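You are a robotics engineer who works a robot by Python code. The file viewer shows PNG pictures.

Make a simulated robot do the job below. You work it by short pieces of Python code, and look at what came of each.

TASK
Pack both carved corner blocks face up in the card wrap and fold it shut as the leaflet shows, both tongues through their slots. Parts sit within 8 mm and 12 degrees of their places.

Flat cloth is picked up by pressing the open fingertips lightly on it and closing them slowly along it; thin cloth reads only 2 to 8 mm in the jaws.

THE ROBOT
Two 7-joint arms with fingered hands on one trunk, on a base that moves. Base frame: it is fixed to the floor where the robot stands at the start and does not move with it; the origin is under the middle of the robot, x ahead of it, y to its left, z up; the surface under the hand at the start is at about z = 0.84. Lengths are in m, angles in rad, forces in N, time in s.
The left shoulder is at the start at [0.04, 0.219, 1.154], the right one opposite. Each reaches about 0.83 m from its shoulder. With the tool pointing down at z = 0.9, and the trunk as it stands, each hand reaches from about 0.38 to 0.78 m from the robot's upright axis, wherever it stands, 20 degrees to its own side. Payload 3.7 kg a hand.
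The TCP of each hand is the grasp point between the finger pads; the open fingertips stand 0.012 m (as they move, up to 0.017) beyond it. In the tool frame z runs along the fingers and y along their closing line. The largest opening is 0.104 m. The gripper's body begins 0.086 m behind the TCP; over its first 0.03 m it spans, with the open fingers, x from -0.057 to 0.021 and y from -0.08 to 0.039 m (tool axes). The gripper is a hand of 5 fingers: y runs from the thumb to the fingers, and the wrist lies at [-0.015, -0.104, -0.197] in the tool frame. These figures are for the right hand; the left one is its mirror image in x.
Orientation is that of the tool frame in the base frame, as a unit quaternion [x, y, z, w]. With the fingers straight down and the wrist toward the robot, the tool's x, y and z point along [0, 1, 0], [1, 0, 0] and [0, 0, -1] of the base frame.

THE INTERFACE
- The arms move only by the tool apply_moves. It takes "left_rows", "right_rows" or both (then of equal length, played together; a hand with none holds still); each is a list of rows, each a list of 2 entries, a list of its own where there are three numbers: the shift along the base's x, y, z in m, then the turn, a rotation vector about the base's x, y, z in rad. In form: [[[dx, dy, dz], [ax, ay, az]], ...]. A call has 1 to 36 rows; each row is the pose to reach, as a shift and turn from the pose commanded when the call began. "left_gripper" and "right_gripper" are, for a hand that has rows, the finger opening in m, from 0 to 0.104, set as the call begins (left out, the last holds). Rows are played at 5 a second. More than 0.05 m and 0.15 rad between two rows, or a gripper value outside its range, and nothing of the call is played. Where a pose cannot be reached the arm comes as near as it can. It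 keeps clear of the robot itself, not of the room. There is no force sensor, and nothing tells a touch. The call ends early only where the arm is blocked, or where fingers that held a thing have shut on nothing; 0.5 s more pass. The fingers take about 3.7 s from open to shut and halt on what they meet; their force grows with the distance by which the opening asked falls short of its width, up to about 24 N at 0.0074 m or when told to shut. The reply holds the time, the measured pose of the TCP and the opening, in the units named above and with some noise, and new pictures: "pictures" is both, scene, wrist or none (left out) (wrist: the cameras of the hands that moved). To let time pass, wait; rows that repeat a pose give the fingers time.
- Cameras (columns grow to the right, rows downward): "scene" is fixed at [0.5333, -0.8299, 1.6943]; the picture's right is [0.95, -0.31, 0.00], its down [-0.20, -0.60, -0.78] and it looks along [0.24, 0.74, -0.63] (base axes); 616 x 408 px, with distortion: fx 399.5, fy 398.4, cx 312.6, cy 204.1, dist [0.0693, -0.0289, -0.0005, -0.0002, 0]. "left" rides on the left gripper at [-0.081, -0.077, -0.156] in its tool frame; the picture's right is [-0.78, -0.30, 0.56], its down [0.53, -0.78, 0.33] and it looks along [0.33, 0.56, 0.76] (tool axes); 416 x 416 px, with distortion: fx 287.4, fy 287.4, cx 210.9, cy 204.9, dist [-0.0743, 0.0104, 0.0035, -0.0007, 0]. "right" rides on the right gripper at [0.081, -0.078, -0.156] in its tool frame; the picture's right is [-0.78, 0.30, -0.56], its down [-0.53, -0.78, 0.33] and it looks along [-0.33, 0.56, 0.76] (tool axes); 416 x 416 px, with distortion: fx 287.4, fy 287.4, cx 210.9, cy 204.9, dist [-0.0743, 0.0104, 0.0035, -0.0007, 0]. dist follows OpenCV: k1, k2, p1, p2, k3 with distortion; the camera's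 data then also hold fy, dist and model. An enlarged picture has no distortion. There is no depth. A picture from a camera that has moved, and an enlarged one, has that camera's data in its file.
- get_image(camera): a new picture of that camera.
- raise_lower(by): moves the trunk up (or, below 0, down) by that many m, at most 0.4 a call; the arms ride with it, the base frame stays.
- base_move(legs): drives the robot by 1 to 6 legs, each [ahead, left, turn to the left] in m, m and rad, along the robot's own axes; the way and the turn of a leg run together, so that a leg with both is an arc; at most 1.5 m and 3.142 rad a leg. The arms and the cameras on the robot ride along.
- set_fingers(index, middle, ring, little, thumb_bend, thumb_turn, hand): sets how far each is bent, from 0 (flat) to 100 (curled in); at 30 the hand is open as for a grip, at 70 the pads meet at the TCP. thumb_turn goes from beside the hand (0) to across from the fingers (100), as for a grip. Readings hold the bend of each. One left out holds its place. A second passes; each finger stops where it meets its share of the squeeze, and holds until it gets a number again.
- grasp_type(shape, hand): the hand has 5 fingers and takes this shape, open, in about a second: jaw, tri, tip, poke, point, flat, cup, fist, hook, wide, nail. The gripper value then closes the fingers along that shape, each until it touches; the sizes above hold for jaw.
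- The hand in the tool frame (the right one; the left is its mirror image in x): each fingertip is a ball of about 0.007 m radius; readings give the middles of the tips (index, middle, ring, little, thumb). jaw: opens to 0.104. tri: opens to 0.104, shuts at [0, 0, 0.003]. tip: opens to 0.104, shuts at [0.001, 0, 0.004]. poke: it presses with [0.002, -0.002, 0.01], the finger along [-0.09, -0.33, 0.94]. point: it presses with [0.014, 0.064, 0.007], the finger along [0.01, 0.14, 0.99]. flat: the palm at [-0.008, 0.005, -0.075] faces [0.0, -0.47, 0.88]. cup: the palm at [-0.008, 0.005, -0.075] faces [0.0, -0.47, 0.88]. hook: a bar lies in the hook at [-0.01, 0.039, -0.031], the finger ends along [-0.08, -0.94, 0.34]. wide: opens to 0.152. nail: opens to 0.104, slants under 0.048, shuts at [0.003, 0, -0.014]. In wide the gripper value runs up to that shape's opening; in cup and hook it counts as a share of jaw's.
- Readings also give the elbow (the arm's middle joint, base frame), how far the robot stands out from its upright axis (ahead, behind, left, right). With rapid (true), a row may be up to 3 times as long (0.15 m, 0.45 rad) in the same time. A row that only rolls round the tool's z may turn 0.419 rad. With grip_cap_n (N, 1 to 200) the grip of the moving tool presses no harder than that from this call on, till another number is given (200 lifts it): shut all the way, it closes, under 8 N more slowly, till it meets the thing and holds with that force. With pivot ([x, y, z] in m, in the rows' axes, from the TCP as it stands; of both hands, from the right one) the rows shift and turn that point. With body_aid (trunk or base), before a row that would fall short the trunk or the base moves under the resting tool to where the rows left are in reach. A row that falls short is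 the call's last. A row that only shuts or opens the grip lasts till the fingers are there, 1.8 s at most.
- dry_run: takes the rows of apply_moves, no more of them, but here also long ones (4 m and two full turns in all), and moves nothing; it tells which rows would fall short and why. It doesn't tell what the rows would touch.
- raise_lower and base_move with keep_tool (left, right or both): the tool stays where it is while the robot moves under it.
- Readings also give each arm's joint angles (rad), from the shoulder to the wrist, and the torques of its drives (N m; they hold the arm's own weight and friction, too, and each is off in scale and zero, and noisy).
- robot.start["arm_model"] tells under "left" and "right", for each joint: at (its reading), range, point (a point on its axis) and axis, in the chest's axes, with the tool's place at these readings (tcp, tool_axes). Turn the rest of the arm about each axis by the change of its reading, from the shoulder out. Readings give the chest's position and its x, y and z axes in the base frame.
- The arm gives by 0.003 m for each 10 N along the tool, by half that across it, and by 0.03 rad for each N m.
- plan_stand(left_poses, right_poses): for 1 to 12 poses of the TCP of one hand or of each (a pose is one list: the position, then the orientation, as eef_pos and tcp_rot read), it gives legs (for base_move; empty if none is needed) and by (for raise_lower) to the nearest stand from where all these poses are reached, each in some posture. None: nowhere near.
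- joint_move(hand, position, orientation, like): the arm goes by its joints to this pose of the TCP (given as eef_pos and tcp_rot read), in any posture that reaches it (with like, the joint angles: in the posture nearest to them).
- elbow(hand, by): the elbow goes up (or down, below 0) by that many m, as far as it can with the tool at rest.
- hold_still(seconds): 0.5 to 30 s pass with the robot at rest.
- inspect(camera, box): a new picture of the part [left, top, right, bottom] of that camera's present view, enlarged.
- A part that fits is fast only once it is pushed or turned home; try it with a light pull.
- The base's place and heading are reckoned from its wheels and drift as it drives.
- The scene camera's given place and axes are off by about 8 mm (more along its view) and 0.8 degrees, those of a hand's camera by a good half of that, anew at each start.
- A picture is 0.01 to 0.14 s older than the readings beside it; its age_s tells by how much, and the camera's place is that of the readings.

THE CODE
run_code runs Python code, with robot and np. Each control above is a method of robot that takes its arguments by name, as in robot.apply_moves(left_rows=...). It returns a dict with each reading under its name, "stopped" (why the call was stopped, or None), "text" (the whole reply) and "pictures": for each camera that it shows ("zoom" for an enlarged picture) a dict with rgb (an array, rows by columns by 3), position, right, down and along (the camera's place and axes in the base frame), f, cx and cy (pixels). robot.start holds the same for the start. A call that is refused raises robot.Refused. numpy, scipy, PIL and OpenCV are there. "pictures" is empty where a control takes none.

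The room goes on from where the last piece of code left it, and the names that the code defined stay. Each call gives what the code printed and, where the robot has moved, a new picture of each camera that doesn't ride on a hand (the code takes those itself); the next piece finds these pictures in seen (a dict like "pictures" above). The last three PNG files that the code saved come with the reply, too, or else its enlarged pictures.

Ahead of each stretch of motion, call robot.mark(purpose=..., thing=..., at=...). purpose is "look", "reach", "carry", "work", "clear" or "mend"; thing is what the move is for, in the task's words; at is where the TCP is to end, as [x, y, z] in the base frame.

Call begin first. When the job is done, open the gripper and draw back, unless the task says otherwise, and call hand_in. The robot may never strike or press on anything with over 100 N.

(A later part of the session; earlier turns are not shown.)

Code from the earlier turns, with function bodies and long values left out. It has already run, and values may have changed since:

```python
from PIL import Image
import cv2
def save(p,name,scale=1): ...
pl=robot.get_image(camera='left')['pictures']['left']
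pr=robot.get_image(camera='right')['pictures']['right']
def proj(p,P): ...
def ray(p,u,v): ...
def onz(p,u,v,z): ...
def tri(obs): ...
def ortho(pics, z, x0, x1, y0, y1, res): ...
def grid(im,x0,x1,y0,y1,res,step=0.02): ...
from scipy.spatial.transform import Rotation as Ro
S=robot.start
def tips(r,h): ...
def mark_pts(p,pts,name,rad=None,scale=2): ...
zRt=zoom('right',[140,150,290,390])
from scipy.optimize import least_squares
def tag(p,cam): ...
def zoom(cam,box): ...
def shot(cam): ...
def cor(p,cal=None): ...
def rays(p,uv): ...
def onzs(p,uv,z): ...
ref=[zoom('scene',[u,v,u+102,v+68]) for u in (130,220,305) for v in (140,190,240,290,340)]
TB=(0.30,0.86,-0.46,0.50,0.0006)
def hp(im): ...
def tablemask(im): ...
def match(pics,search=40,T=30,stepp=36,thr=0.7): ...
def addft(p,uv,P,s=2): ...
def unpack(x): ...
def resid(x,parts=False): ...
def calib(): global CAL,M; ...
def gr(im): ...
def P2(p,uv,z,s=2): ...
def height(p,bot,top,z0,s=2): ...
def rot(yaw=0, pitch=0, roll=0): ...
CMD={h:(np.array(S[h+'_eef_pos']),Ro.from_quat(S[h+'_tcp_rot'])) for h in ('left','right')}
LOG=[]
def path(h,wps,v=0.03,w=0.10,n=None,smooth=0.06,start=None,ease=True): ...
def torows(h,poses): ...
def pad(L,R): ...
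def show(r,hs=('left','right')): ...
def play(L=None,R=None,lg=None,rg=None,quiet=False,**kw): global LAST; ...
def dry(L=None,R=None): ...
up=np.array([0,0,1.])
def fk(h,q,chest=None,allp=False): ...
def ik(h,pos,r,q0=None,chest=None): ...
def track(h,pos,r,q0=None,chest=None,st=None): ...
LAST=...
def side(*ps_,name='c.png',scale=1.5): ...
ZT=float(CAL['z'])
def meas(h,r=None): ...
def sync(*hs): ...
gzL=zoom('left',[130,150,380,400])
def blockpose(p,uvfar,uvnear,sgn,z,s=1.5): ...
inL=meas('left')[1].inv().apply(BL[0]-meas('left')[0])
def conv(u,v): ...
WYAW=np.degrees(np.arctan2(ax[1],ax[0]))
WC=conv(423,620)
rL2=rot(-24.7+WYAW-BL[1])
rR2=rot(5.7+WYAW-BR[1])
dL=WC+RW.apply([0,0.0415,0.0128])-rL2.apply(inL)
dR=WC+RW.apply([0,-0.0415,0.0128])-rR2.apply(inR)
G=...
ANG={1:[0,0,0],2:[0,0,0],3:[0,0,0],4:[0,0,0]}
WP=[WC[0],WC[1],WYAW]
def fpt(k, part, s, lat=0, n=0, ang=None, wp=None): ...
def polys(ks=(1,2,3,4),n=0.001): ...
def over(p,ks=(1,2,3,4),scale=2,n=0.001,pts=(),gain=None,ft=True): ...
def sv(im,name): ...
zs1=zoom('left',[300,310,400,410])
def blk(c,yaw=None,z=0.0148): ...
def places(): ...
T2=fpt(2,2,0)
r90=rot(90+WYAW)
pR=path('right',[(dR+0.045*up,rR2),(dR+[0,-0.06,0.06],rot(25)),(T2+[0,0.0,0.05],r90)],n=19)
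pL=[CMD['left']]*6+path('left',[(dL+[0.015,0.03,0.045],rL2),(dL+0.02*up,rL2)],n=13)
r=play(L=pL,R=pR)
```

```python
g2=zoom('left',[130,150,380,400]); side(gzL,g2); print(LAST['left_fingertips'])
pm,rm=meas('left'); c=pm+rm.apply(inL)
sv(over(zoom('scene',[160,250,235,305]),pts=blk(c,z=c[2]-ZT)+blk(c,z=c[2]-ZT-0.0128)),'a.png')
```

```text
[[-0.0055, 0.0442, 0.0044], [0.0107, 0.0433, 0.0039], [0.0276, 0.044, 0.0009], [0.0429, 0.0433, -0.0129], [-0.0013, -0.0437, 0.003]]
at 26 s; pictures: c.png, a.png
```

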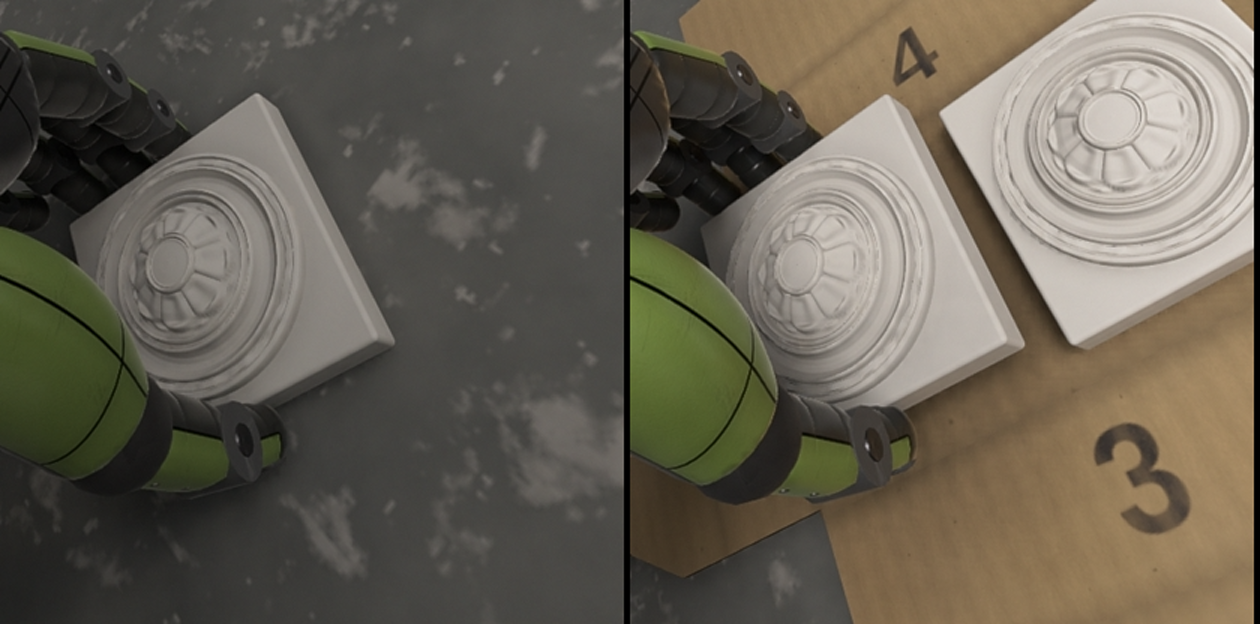

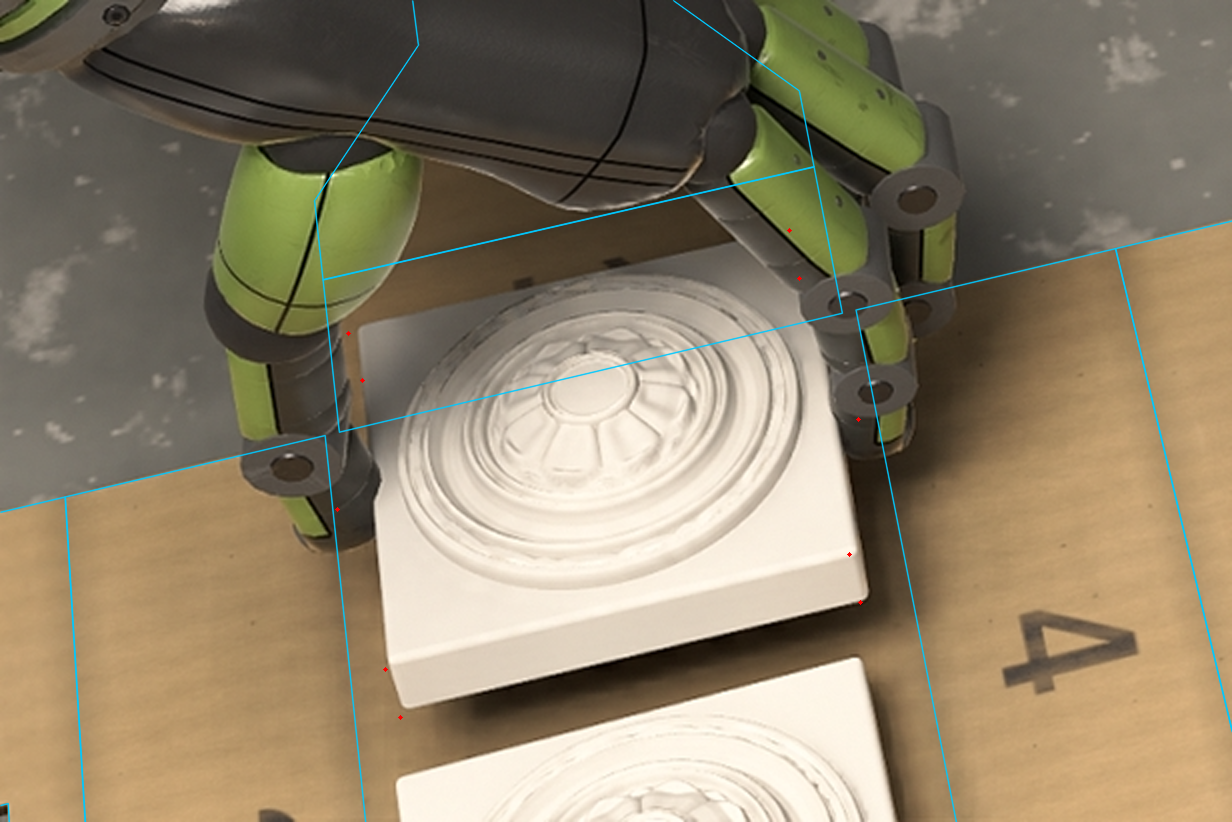

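```python
r=play(L=path('left',[(dL+[-0.0025,-0.002,-0.0015],rL2)],n=5)); print(r['left_joint torques'],LOG[-2]['left_joint torques'])
robot.mark(purpose='reach',thing='tongue of flap 2',at=(T2+[0,0,0.003]).tolist())
r=robot.grasp_type(shape='nail',hand='right'); LAST=r; LOG.append(r); print(r['right_fingertips'],r['right_bend'],r['right_width'])
sv(over(zoom('scene',[140,240,280,340]),pts=places()),'a.png')
side(over(zoom('right',[0,0,416,416])),name='b.png',scale=1)
```

```text
left t 26.8 [ 0.4675 -0.097   0.8546] err mm [0.8 1.  1.7] deg [-0.2 -0.2 -0.2] w 0.0734 q [1.23, 0.051, -1.531, 1.625, 0.581, -1.578, 1.524]
[11.46, -1.06, 4.06, 3.76, -0.57, 0.31, 0.21] [13.94, -0.07, 5.67, 4.42, -0.92, 0.16, 0.08]
[[0.0004, 0.0582, 0.0027], [-0.0097, -0.0027, -0.0451], [-0.0247, -0.0072, -0.0513], [-0.037, -0.0091, -0.0573], [0.0011, -0.0592, 0.0018]] [31.0, 92.0, 92.0, 94.0, 34.0, 98.0] 0.0926
at 28 s; pictures: scene, a.png, b.png
```

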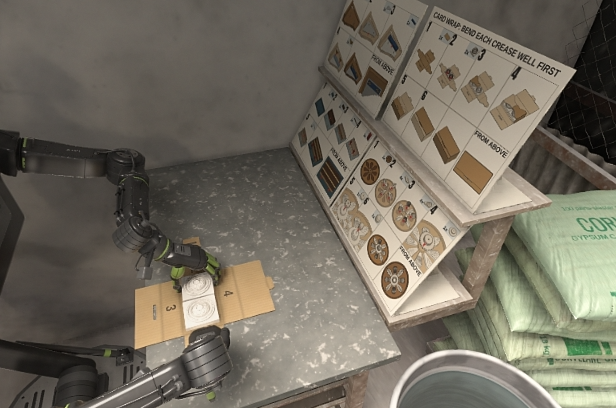

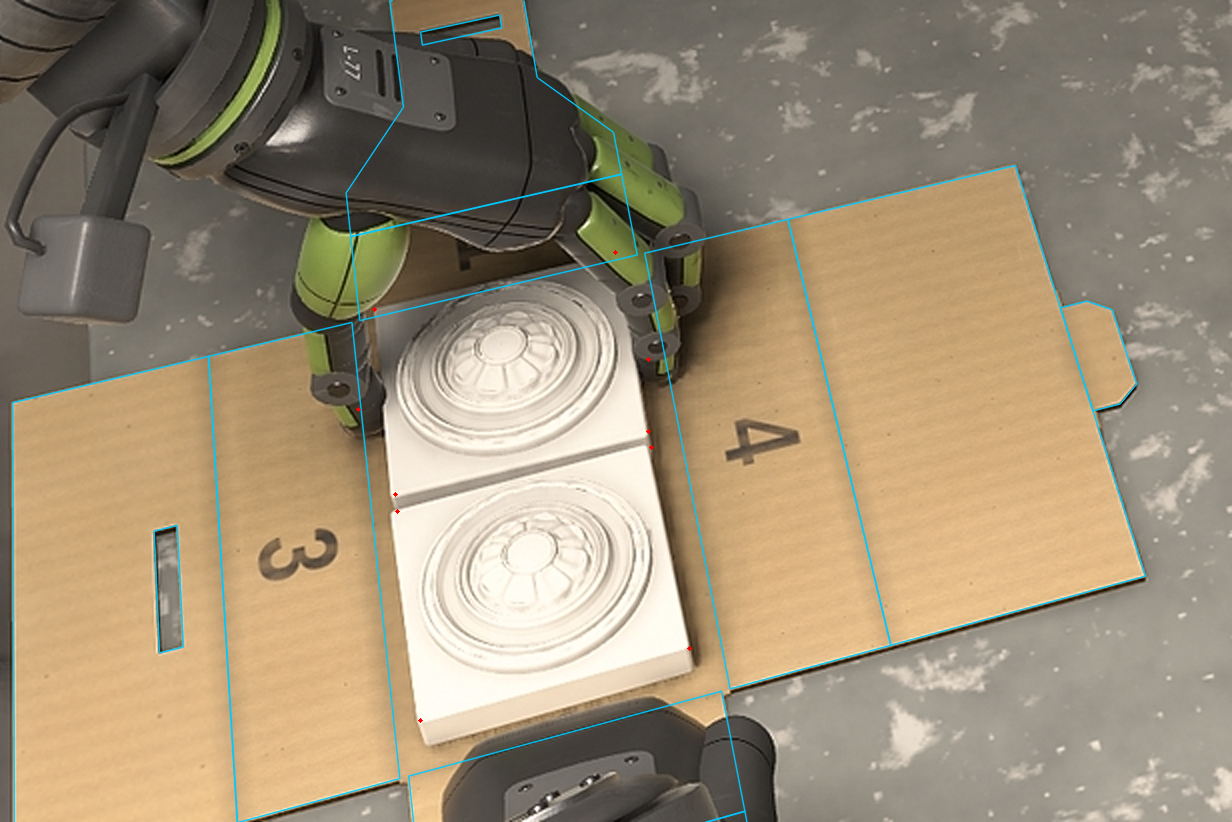

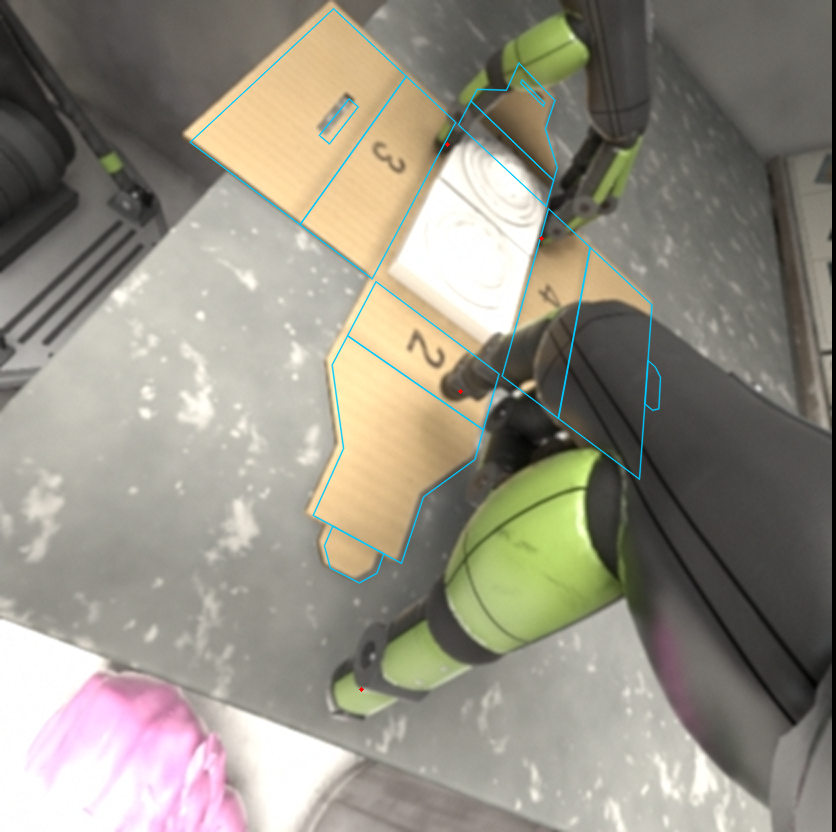

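```python
rc_=[cor(p) for p in ref]; REFA=ortho(rc_,ZT,*TB); REFH=hp(REFA); REFM=tablemask(REFA)
WCOR={'left':np.zeros(6),'right':np.zeros(6)}
cor0=cor
def cor(p,cal=None,w=None):
    q=cor0(p,cal)
    if p['cam']!='scene' and cal is None:
        w=p.get('w',WCOR[p['cam']]) if w is None else w; R=Ro.from_rotvec(w[3:]); c=p.get('tcp',q['position'])
        q['position']=c+w[:3]+R.apply(q['position']-c)
        for k in ('right','down','along'): q[k]=R.apply(q[k])
    return q
def tag(p,cam):
    p['cam']=cam
    if cam!='scene': p['tcp']=np.array(LAST[cam+'_eef_pos'])
    return p
def locate(h,T=20,search=16,stepp=20,verbose=True):
    pics=[zoom(h,b) for b in ([0,0,208,208],[208,0,416,208],[0,208,208,416],[208,208,416,416])]
    obs=[]
    for p in pics:
        pc=cor0(p); B=ortho([pc],ZT,*TB); Bh=hp(B); Bm=tablemask(B); PA=[];PB=[]
        for v in range(T+search,B.shape[0]-T-search,stepp):
            for u in range(T+search,B.shape[1]-T-search,stepp):
                xb=TB[0]+u*TB[4]; yb=TB[3]-v*TB[4]
                if xb<0.355 or xb>0.84 or yb<-0.41 or not Bm[v,u] or Bm[v-T:v+T,u-T:u+T].mean()<0.99 or REFM[v-T:v+T,u-T:u+T].mean()<0.99: continue
                res=cv2.matchTemplate(REFH[v-T-search:v+T+search,u-T-search:u+T+search],Bh[v-T:v+T,u-T:u+T],cv2.TM_CCOEFF_NORMED)
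                _,mx,_,(i,j)=cv2.minMaxLoc(res)
                if mx<0.7 or min(i,j)<1 or max(i,j)>2*search-1: continue
                di=0.5*(res[j,i-1]-res[j,i+1])/(res[j,i-1]-2*mx+res[j,i+1]); dj=0.5*(res[j-1,i]-res[j+1,i])/(res[j-1,i]-2*mx+res[j+1,i])
                PA.append([xb+(i+di-search)*TB[4],yb-(j+dj-search)*TB[4],ZT]); PB.append([xb,yb,ZT])
        if PA: obs.append((p,proj(pc,np.array(PB)),np.array(PA)))
    n=sum(len(o[1]) for o in obs)
    if n<8: print('locate: few',n); return WCOR[h]
    def f(w): return np.r_[np.concatenate([(onzs(cor(p,w=w),uv,ZT)-A)[:,:2].ravel() for p,uv,A in obs])/0.0003,w[:3]/0.003,w[3:]/0.005]
    s=least_squares(f,np.zeros(6),loss='soft_l1',x_scale=0.003); s=least_squares(f,s.x,loss='cauchy',x_scale=0.003); WCOR[h]=s.x
    if verbose: print(h,'locate n',n,'mm',(s.x[:3]*1000).round(1),'deg',np.degrees(s.x[3:]).round(2),'med res',round(np.median(np.abs(s.fun))*0.3,2))
    return s.x
def true(h):
    p,r=meas(h); return p+WCOR[h][:3],Ro.from_rotvec(WCOR[h][3:])*r
def tips(r,h):
    return (Ro.from_rotvec(WCOR[h][3:])*Ro.from_quat(r[h+'_tcp_rot'])).apply(np.array(r[h+'_fingertips']))+np.array(r[h+'_eef_pos'])+WCOR[h][:3]
def sync(*hs):
    for h in hs: CMD[h]=(true(h)[0],CMD[h][1])
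def show(r,hs=('left','right')):
    for h in hs:
        p,q=true(h); e=(p-CMD[h][0])*1000; er=(q*CMD[h][1].inv()).as_rotvec()
        print(h,'t',r['t'],p,'err mm',e.round(1),'deg',np.degrees(er).round(1),'w',r[h+'_width'],'q',r[h+'_joint angles'],'tq',r[h+'_joint torques'])
locate('right'); locate('left'); sync('right')
r=play(R=path('right',[(T2+[0,-0.002,0.018],r90)],n=12),rg=0.026); print(r['right_fingertips'],r['right_bend'])
locate('right')
side(over(zoom('right',[130,190,290,350]),gain=0.6),name='b.png',scale=1.3)
```

```text
right locate n 647 mm [ 3.3 -0.3 -1.1] deg [-0.11 -0.09  0.06] med res 0.19
left locate n 461 mm [ 0.4  0.4 -1.7] deg [-0.11 -0.11 -0.01] med res 0.04
right t 37.5 [ 0.4714 -0.3602  0.8571] err mm [ 0.4 -1.3 -0.4] deg [-0.1  0.1  0.1] w 0.0254 q [0.888, 1.007, -0.803, 1.279, 1.831, -1.545, -1.445] tq [7.82, 4.89, 3.73, 2.36, 0.79, 0.22, -0.11]
[[0.0016, 0.0198, -0.013], [-0.0091, -0.0042, -0.0468], [-0.0255, -0.0074, -0.0547], [-0.0374, -0.0082, -0.0615], [0.0021, -0.0192, -0.0152]] [71.0, 93.0, 95.0, 96.0, 50.0, 100.0]
right locate n 656 mm [ 3.  -0.1  0.3] deg [-0.04 -0.12 -0.01] med res 0.22
at 37 s; pictures: scene, b.png
```

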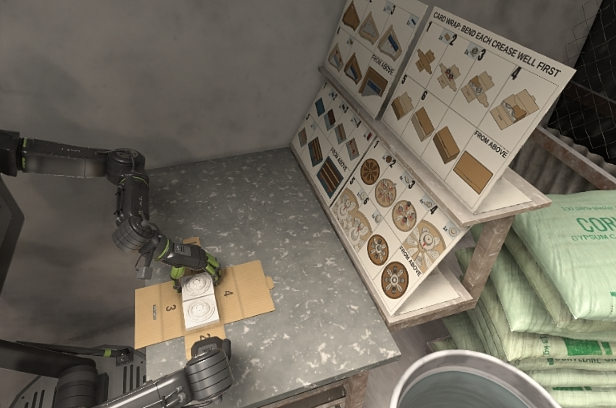

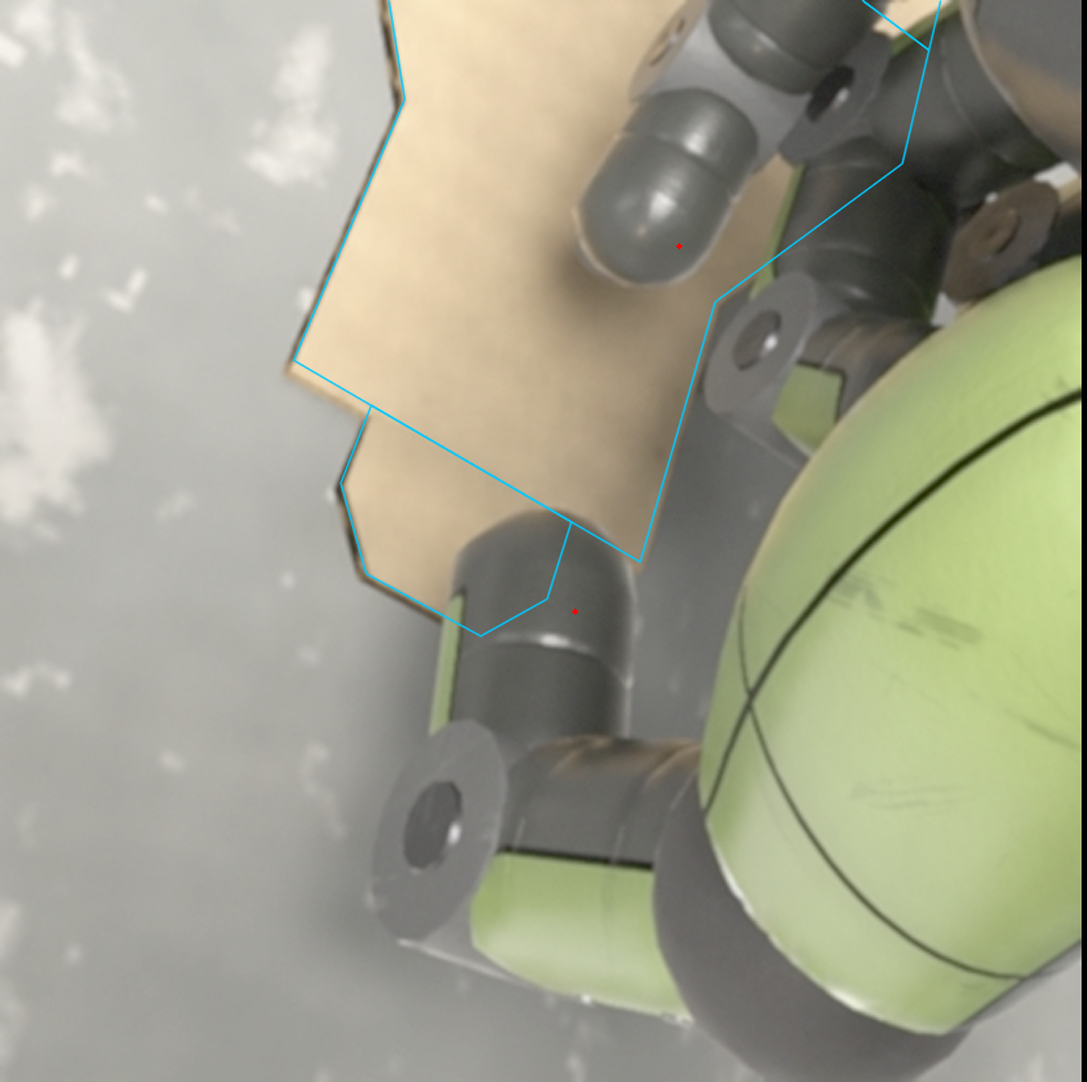

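```python
def camtool(p,r,h):
    pm,rm=meas(h,r); R=np.stack([p['right'],p['down'],p['along']],1)
    return rm.inv().apply(p['position']-pm), np.degrees((rm.inv()*Ro.from_matrix(R)).as_rotvec())
now=shot('right'); print(camtool(pr,S,'right'),camtool(now,LAST,'right')); print({k:v for k,v in now.items() if k!='rgb'})
nl=shot('left'); print(camtool(pl,S,'left'),camtool(nl,LAST,'left'))
z2=zoom('right',[140,150,290,390]); print([ (z['f'],z['cx'],z['cy']) for z in (zRt,z2)])
a=gr(np.asarray(pr['rgb']).astype(np.uint8)); b=gr(np.asarray(now['rgb']).astype(np.uint8))
c=gr(np.asarray(pl['rgb']).astype(np.uint8)); d=gr(np.asarray(nl['rgb']).astype(np.uint8))
side(np.stack([a,b,b],-1),np.stack([c,d,d],-1),scale=2)
print(LAST['text'])
```

```text
(array([ 0.0795, -0.0789, -0.1553]), array([-38.6618,  38.4207, 143.53  ])) (array([ 0.0819, -0.0781, -0.1546]), array([-38.5121,  38.4648, 143.5982]))
{'position': array([ 0.3874, -0.4387,  1.0131]), 'right': array([0.7761, 0.3034, 0.5529]), 'down': array([ 0.5402, -0.7723, -0.3345]), 'along': array([ 0.3255,  0.5582, -0.7632]), 'f': 287.4, 'cx': 210.9, 'cy': 204.9, 'fy': 287.4, 'dist': array([-0.0743,  0.0104,  0.0035, -0.0007,  0.    ]), 'model': 'radial', 'age_s': 0.055, 'cam': 'right', 'tcp': array([ 0.4681, -0.3599,  0.8582])}
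(array([-0.0799, -0.0776, -0.1557]), array([ -38.282 ,  -38.5664, -143.5164])) (array([-0.0814, -0.077 , -0.1564]), array([ -38.5178,  -38.5171, -143.5901]))
[(485.8, 200.5, 93.8), (485.8, 200.5, 93.8)]
t: 37.5
left_eef_pos: [0.4674, -0.0969, 0.8546]
left_tcp_rot: [0.715, 0.699, 0.001, 0.003]
left_width: 0.0734
left_shape: jaw
left_bend: [42.0, 42.0, 42.0, 45.0, 43.0, 99.0]
left_fingertips: [[-0.0055, 0.0442, 0.0044], [0.0107, 0.0433, 0.0039], [0.0276, 0.044, 0.0009], [0.0429, 0.0433, -0.0129], [0.0001, -0.0456, 0.0035]]
left_joint angles: [1.229, 0.051, -1.531, 1.627, 0.579, -1.578, 1.525]
left_joint torques: [11.32, -0.17, 3.83, 3.79, -0.34, -0.01, 0.12]
left_elbow: [0.342, 0.2164, 1.0459]
right_eef_pos: [0.4681, -0.3599, 0.8582]
right_tcp_rot: [-0.004, 1.0, 0.0, -0.002]
right_width: 0.0254
right_shape: nail
right_bend: [71.0, 93.0, 95.0, 96.0, 50.0, 100.0]
right_fingertips: [[0.0016, 0.0198, -0.013], [-0.0091, -0.0042, -0.0468], [-0.0255, -0.0074, -0.0547], [-0.0374, -0.0082, -0.0615], [0.0021, -0.0192, -0.0152]]
right_joint angles: [0.888, 1.007, -0.803, 1.279, 1.831, -1.545, -1.445]
right_joint torques: [7.82, 4.89, 3.73, 2.36, 0.79, 0.22, -0.11]
right_elbow: [0.1882, -0.4782, 1.0542]
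right joints allow a turn about the tool's z of: [4.014, -1.745]
trunk travel left (down, up): [-0.391, 0.081]
robot x, y, heading: [-0.0012, 0.0011, 0.002]
stands out: [0.54, 0.35, 0.277, 0.554]
chest position: [0.0019, -0.0025, 1.1535]
chest axes: [[1.0, 0.0, -0.002], [0.0, 1.0, 0.0021], [0.002, -0.0021, 1.0]]
at 37 s; pictures: c.png
```

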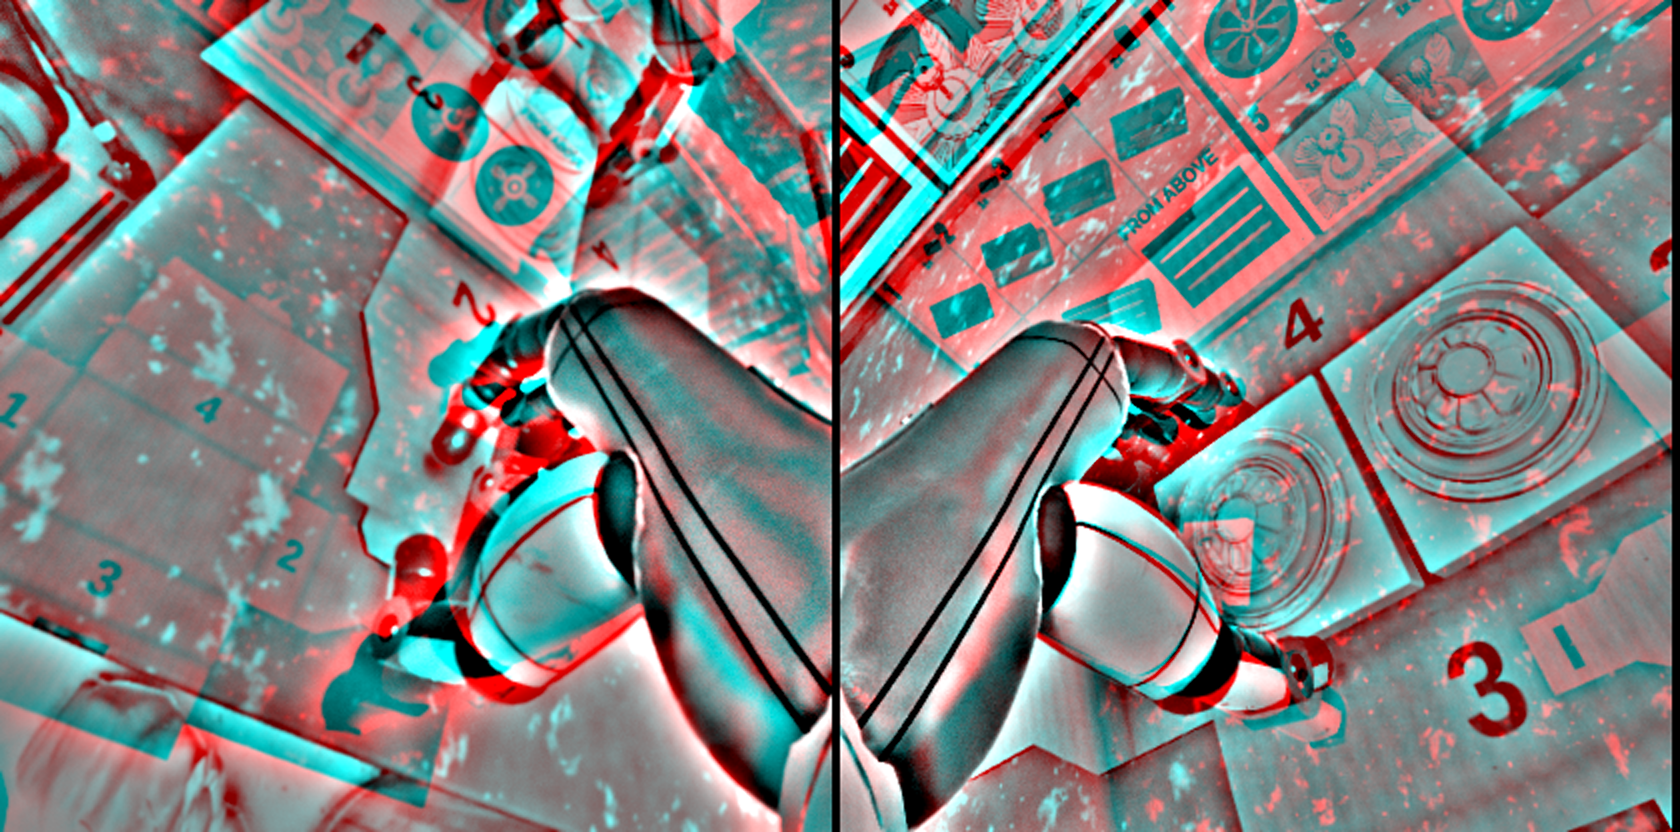

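```python
def camR(q): return Ro.from_matrix(np.stack([q['right'],q['down'],q['along']],1))
HE={}
for h,p in (('left',pl),('right',pr)):
    q=cor0(p); pm,rm=meas(h,S); HE[h]=(camR(q).inv().apply(pm-q['position']),camR(q).inv()*rm)
TOFF={h:(np.zeros(3),Ro.identity()) for h in HE}
def upd(h):
    q=cor(shot(h)); p=q['position']+camR(q).apply(HE[h][0]); r=camR(q)*HE[h][1]; pm,rm=meas(h); TOFF[h]=(p-pm,r*rm.inv())
def true(h):
    p,r=meas(h); return p+TOFF[h][0],TOFF[h][1]*r
def tips(r,h):
    p,q=true(h); return q.apply(np.array(LAST[h+'_fingertips']))+p
def loc(h): locate(h,stepp=28); upd(h); show(LAST,[h]); print(' tips',tips(LAST,h)[[0,4]].round(4).tolist())
upd('left'); upd('right'); print(TOFF['left'][0],TOFF['right'][0]); show(LAST); print(tips(LAST,'right'))
side(over(zoom('right',[130,190,290,350]),gain=0.6),over(zoom('left',[130,150,380,400]),gain=0.6),name='b.png',scale=1)
sv(over(zoom('scene',[170,345,250,405]),gain=0.6),'a.png')
```

```text
[ 0.0008 -0.0006 -0.0007] [ 0.0002  0.0006 -0.0006]
left t 37.5 [ 0.4682 -0.0975  0.8539] err mm [1.5 0.4 1. ] deg [-0.1 -0.5 -0. ] w 0.0734 q [1.229, 0.051, -1.531, 1.627, 0.579, -1.578, 1.525] tq [11.32, -0.17, 3.83, 3.79, -0.34, -0.01, 0.12]
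right t 37.5 [ 0.4683 -0.3593  0.8576] err mm [-2.7 -0.4  0. ] deg [-0.   0.2  0. ] w 0.0254 q [0.888, 1.007, -0.803, 1.279, 1.831, -1.545, -1.445] tq [7.82, 4.89, 3.73, 2.36, 0.79, 0.22, -0.11]
[[ 0.4666 -0.3395  0.8706]
 [ 0.4776 -0.3634  0.9044]
 [ 0.4941 -0.3664  0.9122]
 [ 0.506  -0.3671  0.919 ]
 [ 0.4664 -0.3785  0.8728]]
at 37 s; pictures: b.png, a.png
```

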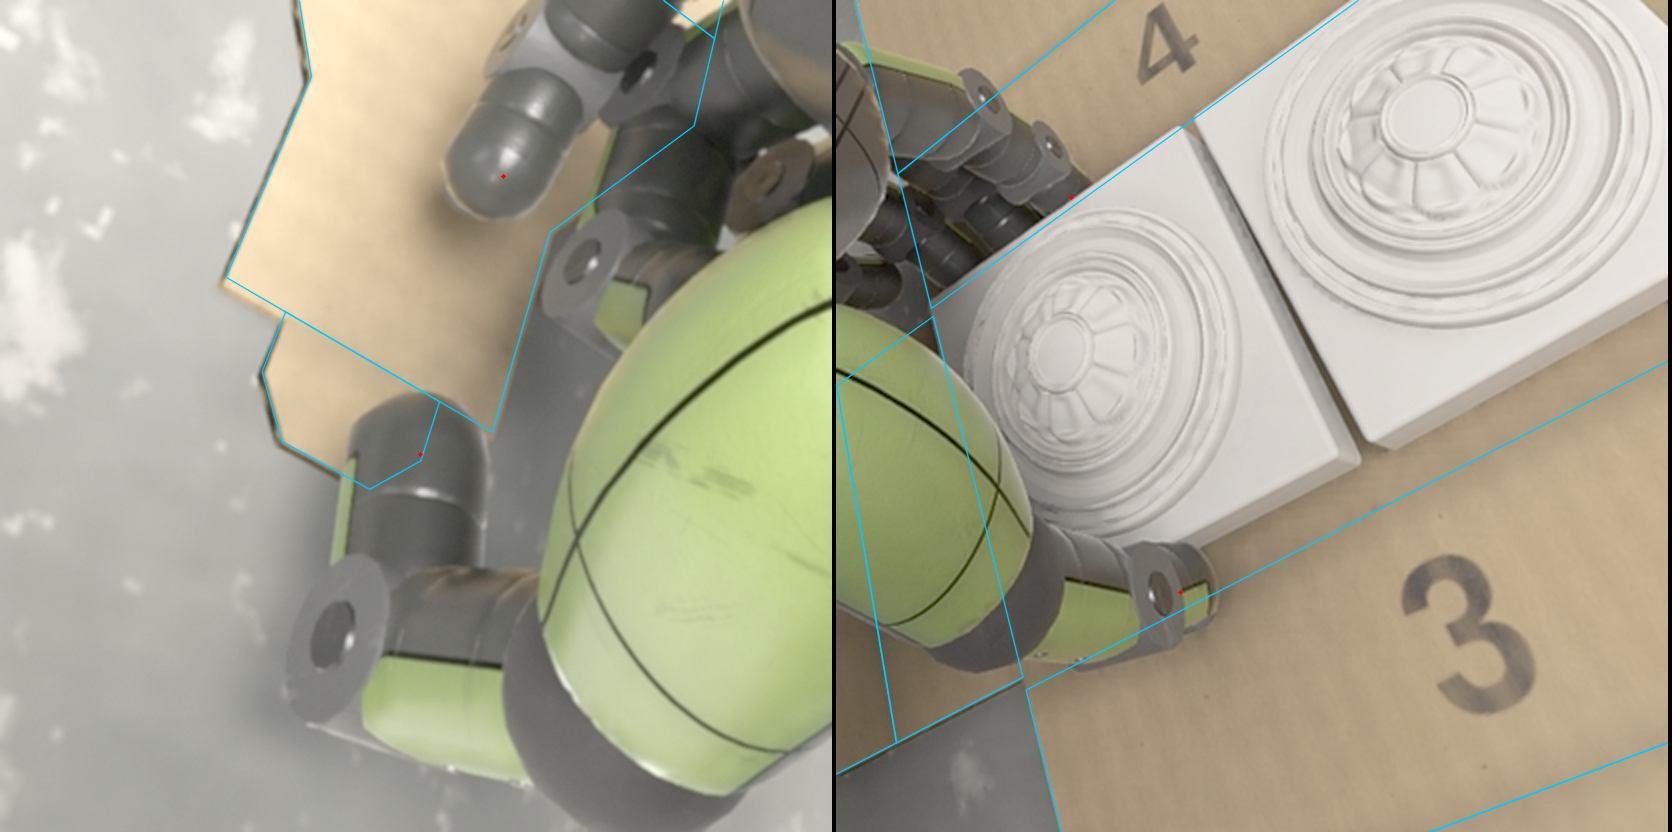

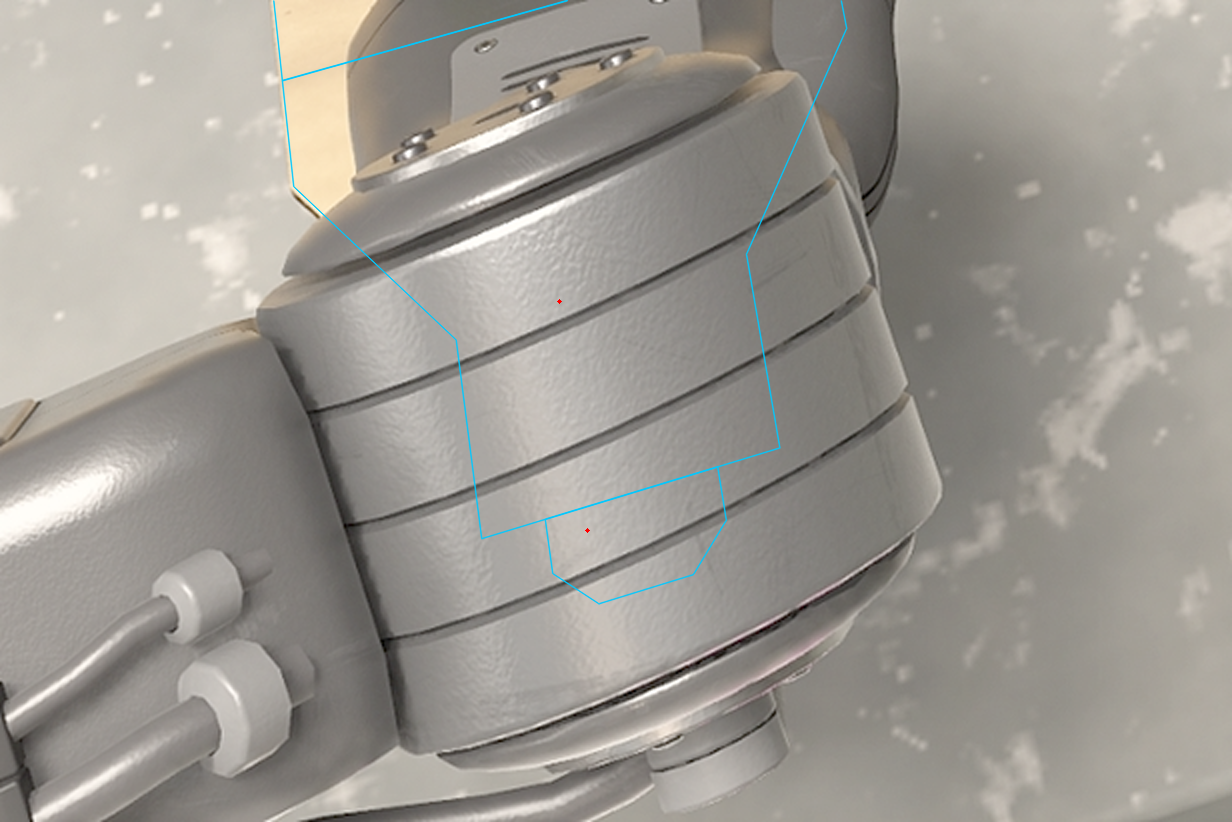

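```python
zz=zoom('right',[130,190,290,350])
def toolpt(p,uv,x,h='right',s=2):
    q=cor(p); P,R=true(h); o=R.inv().apply(q['position']-P); d=R.inv().apply(ray(q,(uv[0]+.5)/s-.5,(uv[1]+.5)/s-.5)); return o+d*(x-o[0])/d[0]
print('thumb IP',toolpt(zz,(335,635),0.0115),'ball',toolpt(zz,(418,460),0.0025))
print('idx DIP',toolpt(zz,(508,35),0.010),'ball',toolpt(zz,(500,163),0.0025))
print('mid PIP',toolpt(zz,(636,72),-0.003),'DIP',toolpt(zz,(583,262),-0.002))
side(over(zoom('right',[205,185,265,245]),gain=0.5,ks=()),over(zoom('right',[175,255,255,335]),gain=0.5,ks=()),name='b.png',scale=1)
sv(over(zoom('scene',[160,255,230,297]),gain=0.6,ks=()),'a.png')
```

```text
thumb IP [ 0.0115 -0.0438 -0.0269] ball [ 0.0025 -0.0202 -0.0158]
idx DIP [ 0.01    0.0348 -0.0183] ball [ 0.0025  0.0212 -0.0129]
mid PIP [-0.003   0.0328 -0.0294] DIP [-0.002   0.004  -0.0305]
at 37 s; pictures: b.png, a.png
```

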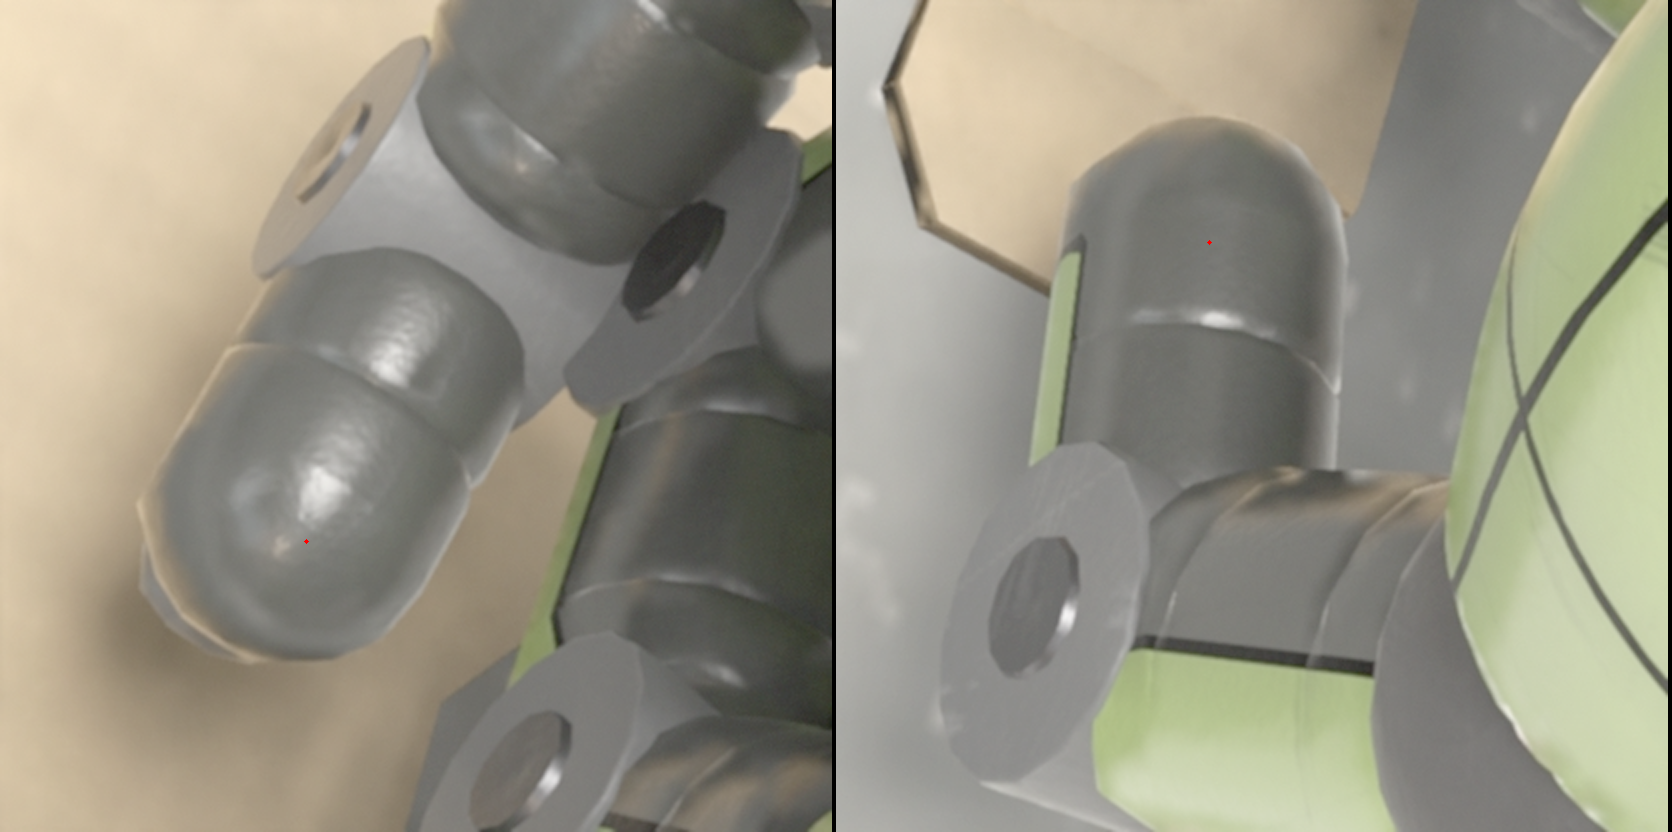

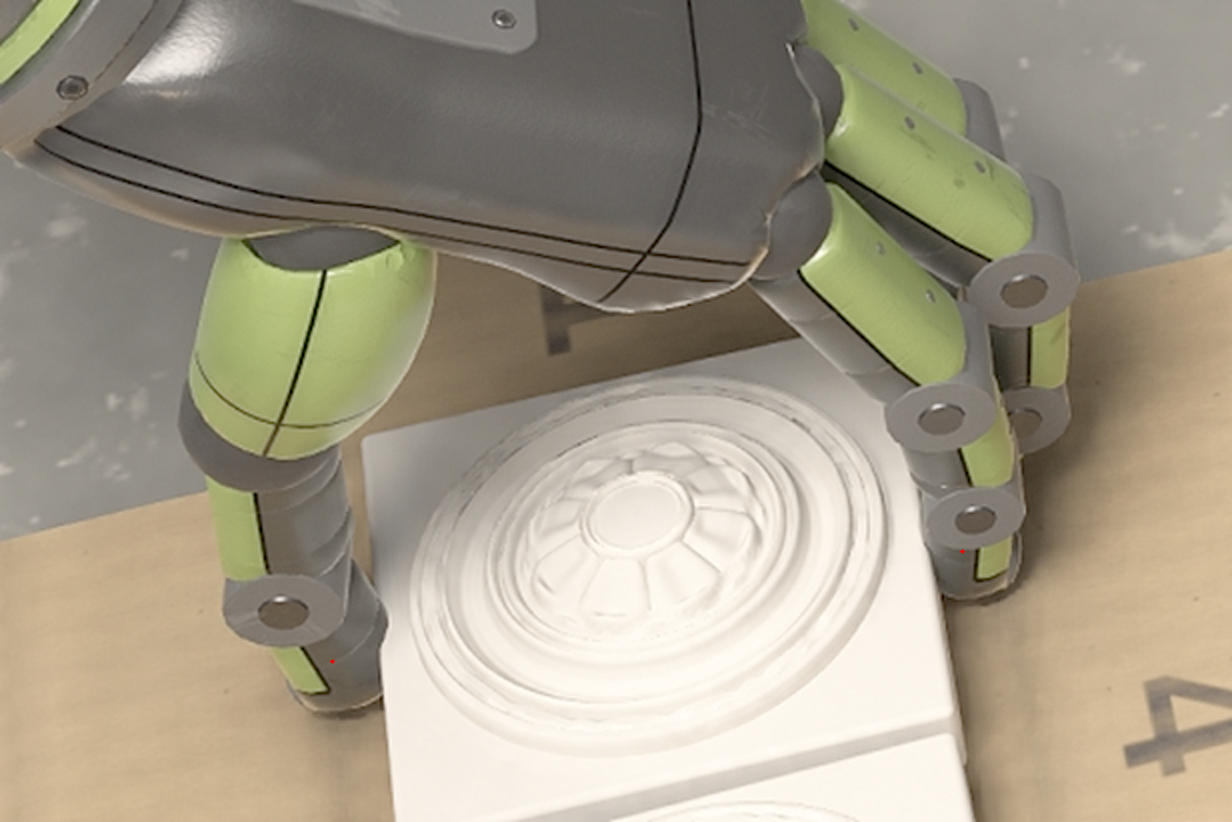

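```python
sync('right')
NT=np.array([0.0023,-0.018,-0.0055]); NI=np.array([0.002,0.0185,-0.0045])
def at(P,r,tp): return (np.array(P)-r.apply(tp),r)
rs=rot(90+WYAW,7)
P0=fpt(2,2,0.023,0,-0.001); print(P0)
r=play(R=path('right',[at(P0+0.008*up,rs,NT),at(P0-0.0005*up,rs,NT)],n=7)); print(r['right_fingertips'][0],r['right_fingertips'][4])
loc('right'); print('nail',true('right')[0]+true('right')[1].apply(NT))
side(over(zoom('right',[150,200,280,330]),gain=0.7),name='b.png',scale=1.2)
```

```text
[ 0.4712 -0.3799  0.8386]
right t 39.1 [ 0.4718 -0.3607  0.8339] err mm [-1.5  0.7 -0.9] deg [ 0.1 -0.   0. ] w 0.0254 q [0.841, 0.96, -0.766, 1.127, 1.911, -1.553, -1.588] tq [8.14, 5.6, 3.13, 3.05, 0.77, 0.16, -0.02]
[0.0016, 0.0198, -0.013] [0.0021, -0.0192, -0.0152]
right locate n 260 mm [ 2.5 -0.8  0. ] deg [-0.   -0.17  0.03] med res 0.33
right t 39.1 [ 0.473  -0.3609  0.8348] err mm [-0.4  0.4  0. ] deg [ 0.2 -0.   0. ] w 0.0254 q [0.841, 0.96, -0.766, 1.127, 1.911, -1.553, -1.588] tq [8.14, 5.6, 3.13, 3.05, 0.77, 0.16, -0.02]
 tips [[0.4712, -0.3429, 0.8502], [0.471, -0.3818, 0.8475]]
nail [ 0.4708 -0.3794  0.838 ]
at 39 s; pictures: scene, b.png
```

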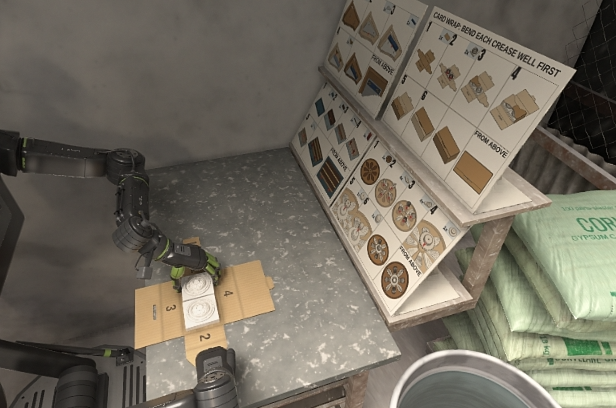

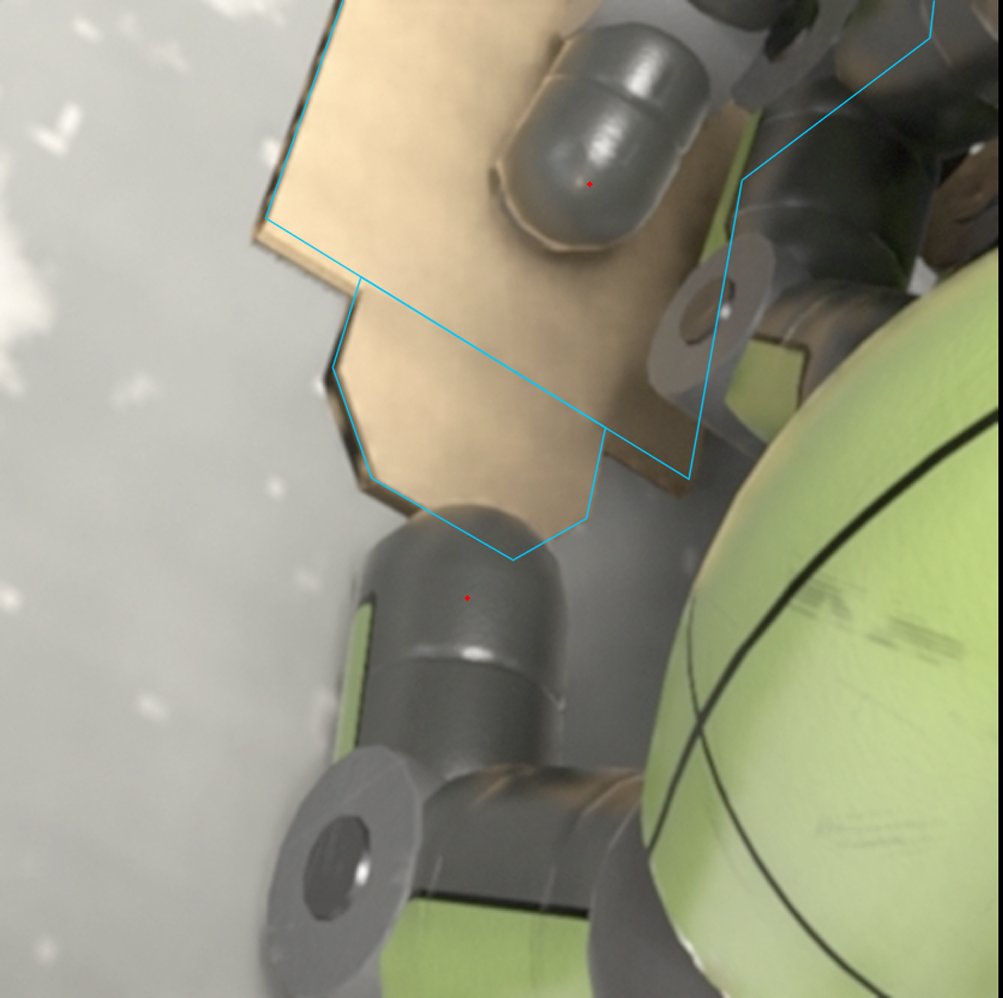

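```python
def jac(h,q):
    p0,r0=fk(h,q); J=np.zeros((3,7))
    for i in range(7):
        d=np.array(q,float); d[i]+=1e-5; J[:,i]=(fk(h,d)[0]-p0)/1e-5
    return J
def dF(h,r0,r1=None):
    r1=r1 or LAST; J=jac(h,r1[h+'_joint angles']); dt=np.array(r1[h+'_joint torques'])-np.array(r0[h+'_joint torques']); W=1/np.array([.5,.5,.4,.4,.12,.12,.1])
    return (-np.linalg.lstsq(J.T*W[:,None],dt*W,rcond=None)[0]).round(1)
def tp(h,v): return true(h)[0]+true(h)[1].apply(v)
free=LAST
P1=fpt(2,2,0.0205,0,-0.001)
r=play(R=path('right',[at(P1-0.002*up,rs,NT)],n=2)); print(r['right_fingertips'][0],r['right_fingertips'][4],dF('right',free),tp('right',NT))
loc('right'); print('nail',tp('right',NT))
```

```text
right t 39.7 [ 0.4747 -0.359   0.836 ] err mm [ 1.3 -0.2  2.7] deg [-0.1 -0.2  0. ] w 0.0255 q [0.84, 0.96, -0.766, 1.133, 1.909, -1.55, -1.585] tq [6.67, 3.72, 2.31, 2.49, 0.52, 0.06, -0.11]
[0.0016, 0.0198, -0.013] [0.0021, -0.0206, -0.0147] [ 0.3 -1.5  3.7] [ 0.4725 -0.3775  0.8393]
right locate n 264 mm [ 2.  -1.3  0.3] deg [-0.07 -0.11 -0.02] med res 0.34
right t 39.7 [ 0.4732 -0.3599  0.8351] err mm [-0.2 -1.1  1.8] deg [-0.  -0.2 -0. ] w 0.0255 q [0.84, 0.96, -0.766, 1.133, 1.909, -1.55, -1.585] tq [6.67, 3.72, 2.31, 2.49, 0.52, 0.06, -0.11]
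 tips [[0.4714, -0.3419, 0.8504], [0.4712, -0.3822, 0.8472]]
nail [ 0.471  -0.3785  0.8384]
at 40 s; pictures: scene, 145_zoom.png, 146_zoom.png, 147_zoom.png
```

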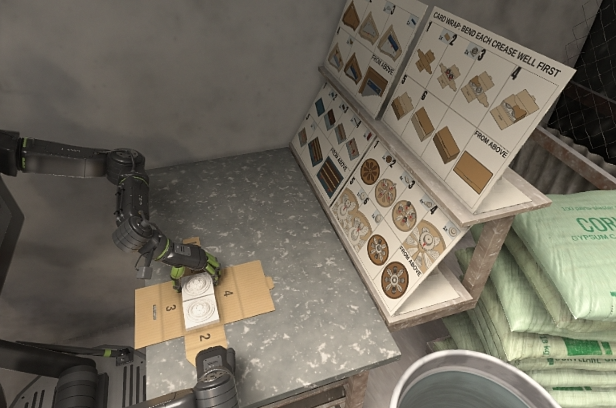

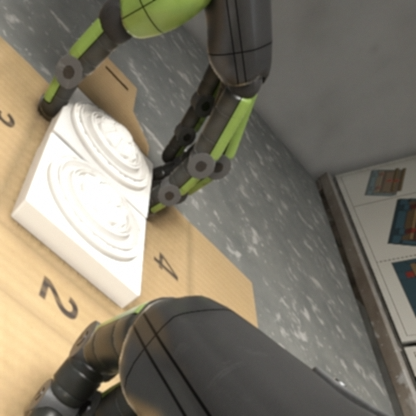

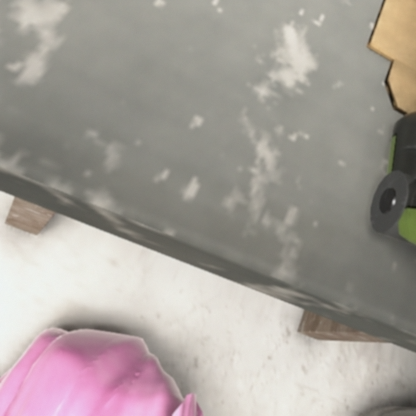

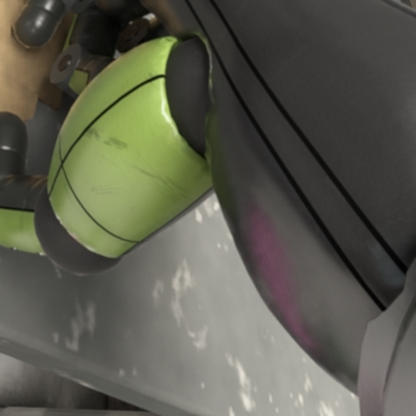

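```python
robot.mark(purpose='work',thing='crease of tongue 2',at=(T2+[0,0.025,0.003]).tolist())
zb=zoom('right',[150,200,280,330]); i0=over(zb,gain=0.7)
rs=rot(90+WYAW,6.5)
r=play(R=path('right',[at(fpt(2,2,0.012,0,-0.001)-0.0012*up,rs,NT)],n=5)); print(r['right_fingertips'][0],r['right_fingertips'][4],dF('right',free))
loc('right'); print('nail',tp('right',NT)-T2)
side(i0,over(zoom('right',[150,200,280,330]),gain=0.7),name='b.png',scale=1)
```

```text
right t 41.2 [ 0.4726 -0.3544  0.8354] err mm [-0.7 -4.1  1.5] deg [ 0.1 -0.3 -0.2] w 0.0271 q [0.834, 0.962, -0.766, 1.168, 1.901, -1.531, -1.553] tq [6.25, 1.71, 2.41, 4.56, 1.98, 0.22, 0.04]
[0.0016, 0.0198, -0.013] [0.0015, -0.0233, -0.0146] [ 0.5 -7.7  2.3]
right locate n 256 mm [ 4.4 -0.6 -0.2] deg [ 0.05 -0.09 -0.01] med res 0.32
right t 41.2 [ 0.4732 -0.354   0.8359] err mm [-0.1 -3.7  2. ] deg [ 0.  -0.3 -0.3] w 0.0271 q [0.834, 0.962, -0.766, 1.168, 1.901, -1.531, -1.553] tq [6.25, 1.71, 2.41, 4.56, 1.98, 0.22, 0.04]
 tips [[0.4715, -0.3358, 0.8511], [0.4717, -0.3788, 0.8477]]
nail [-0.0001 -0.0157 -0.0003]
at 41 s; pictures: scene, b.png
```

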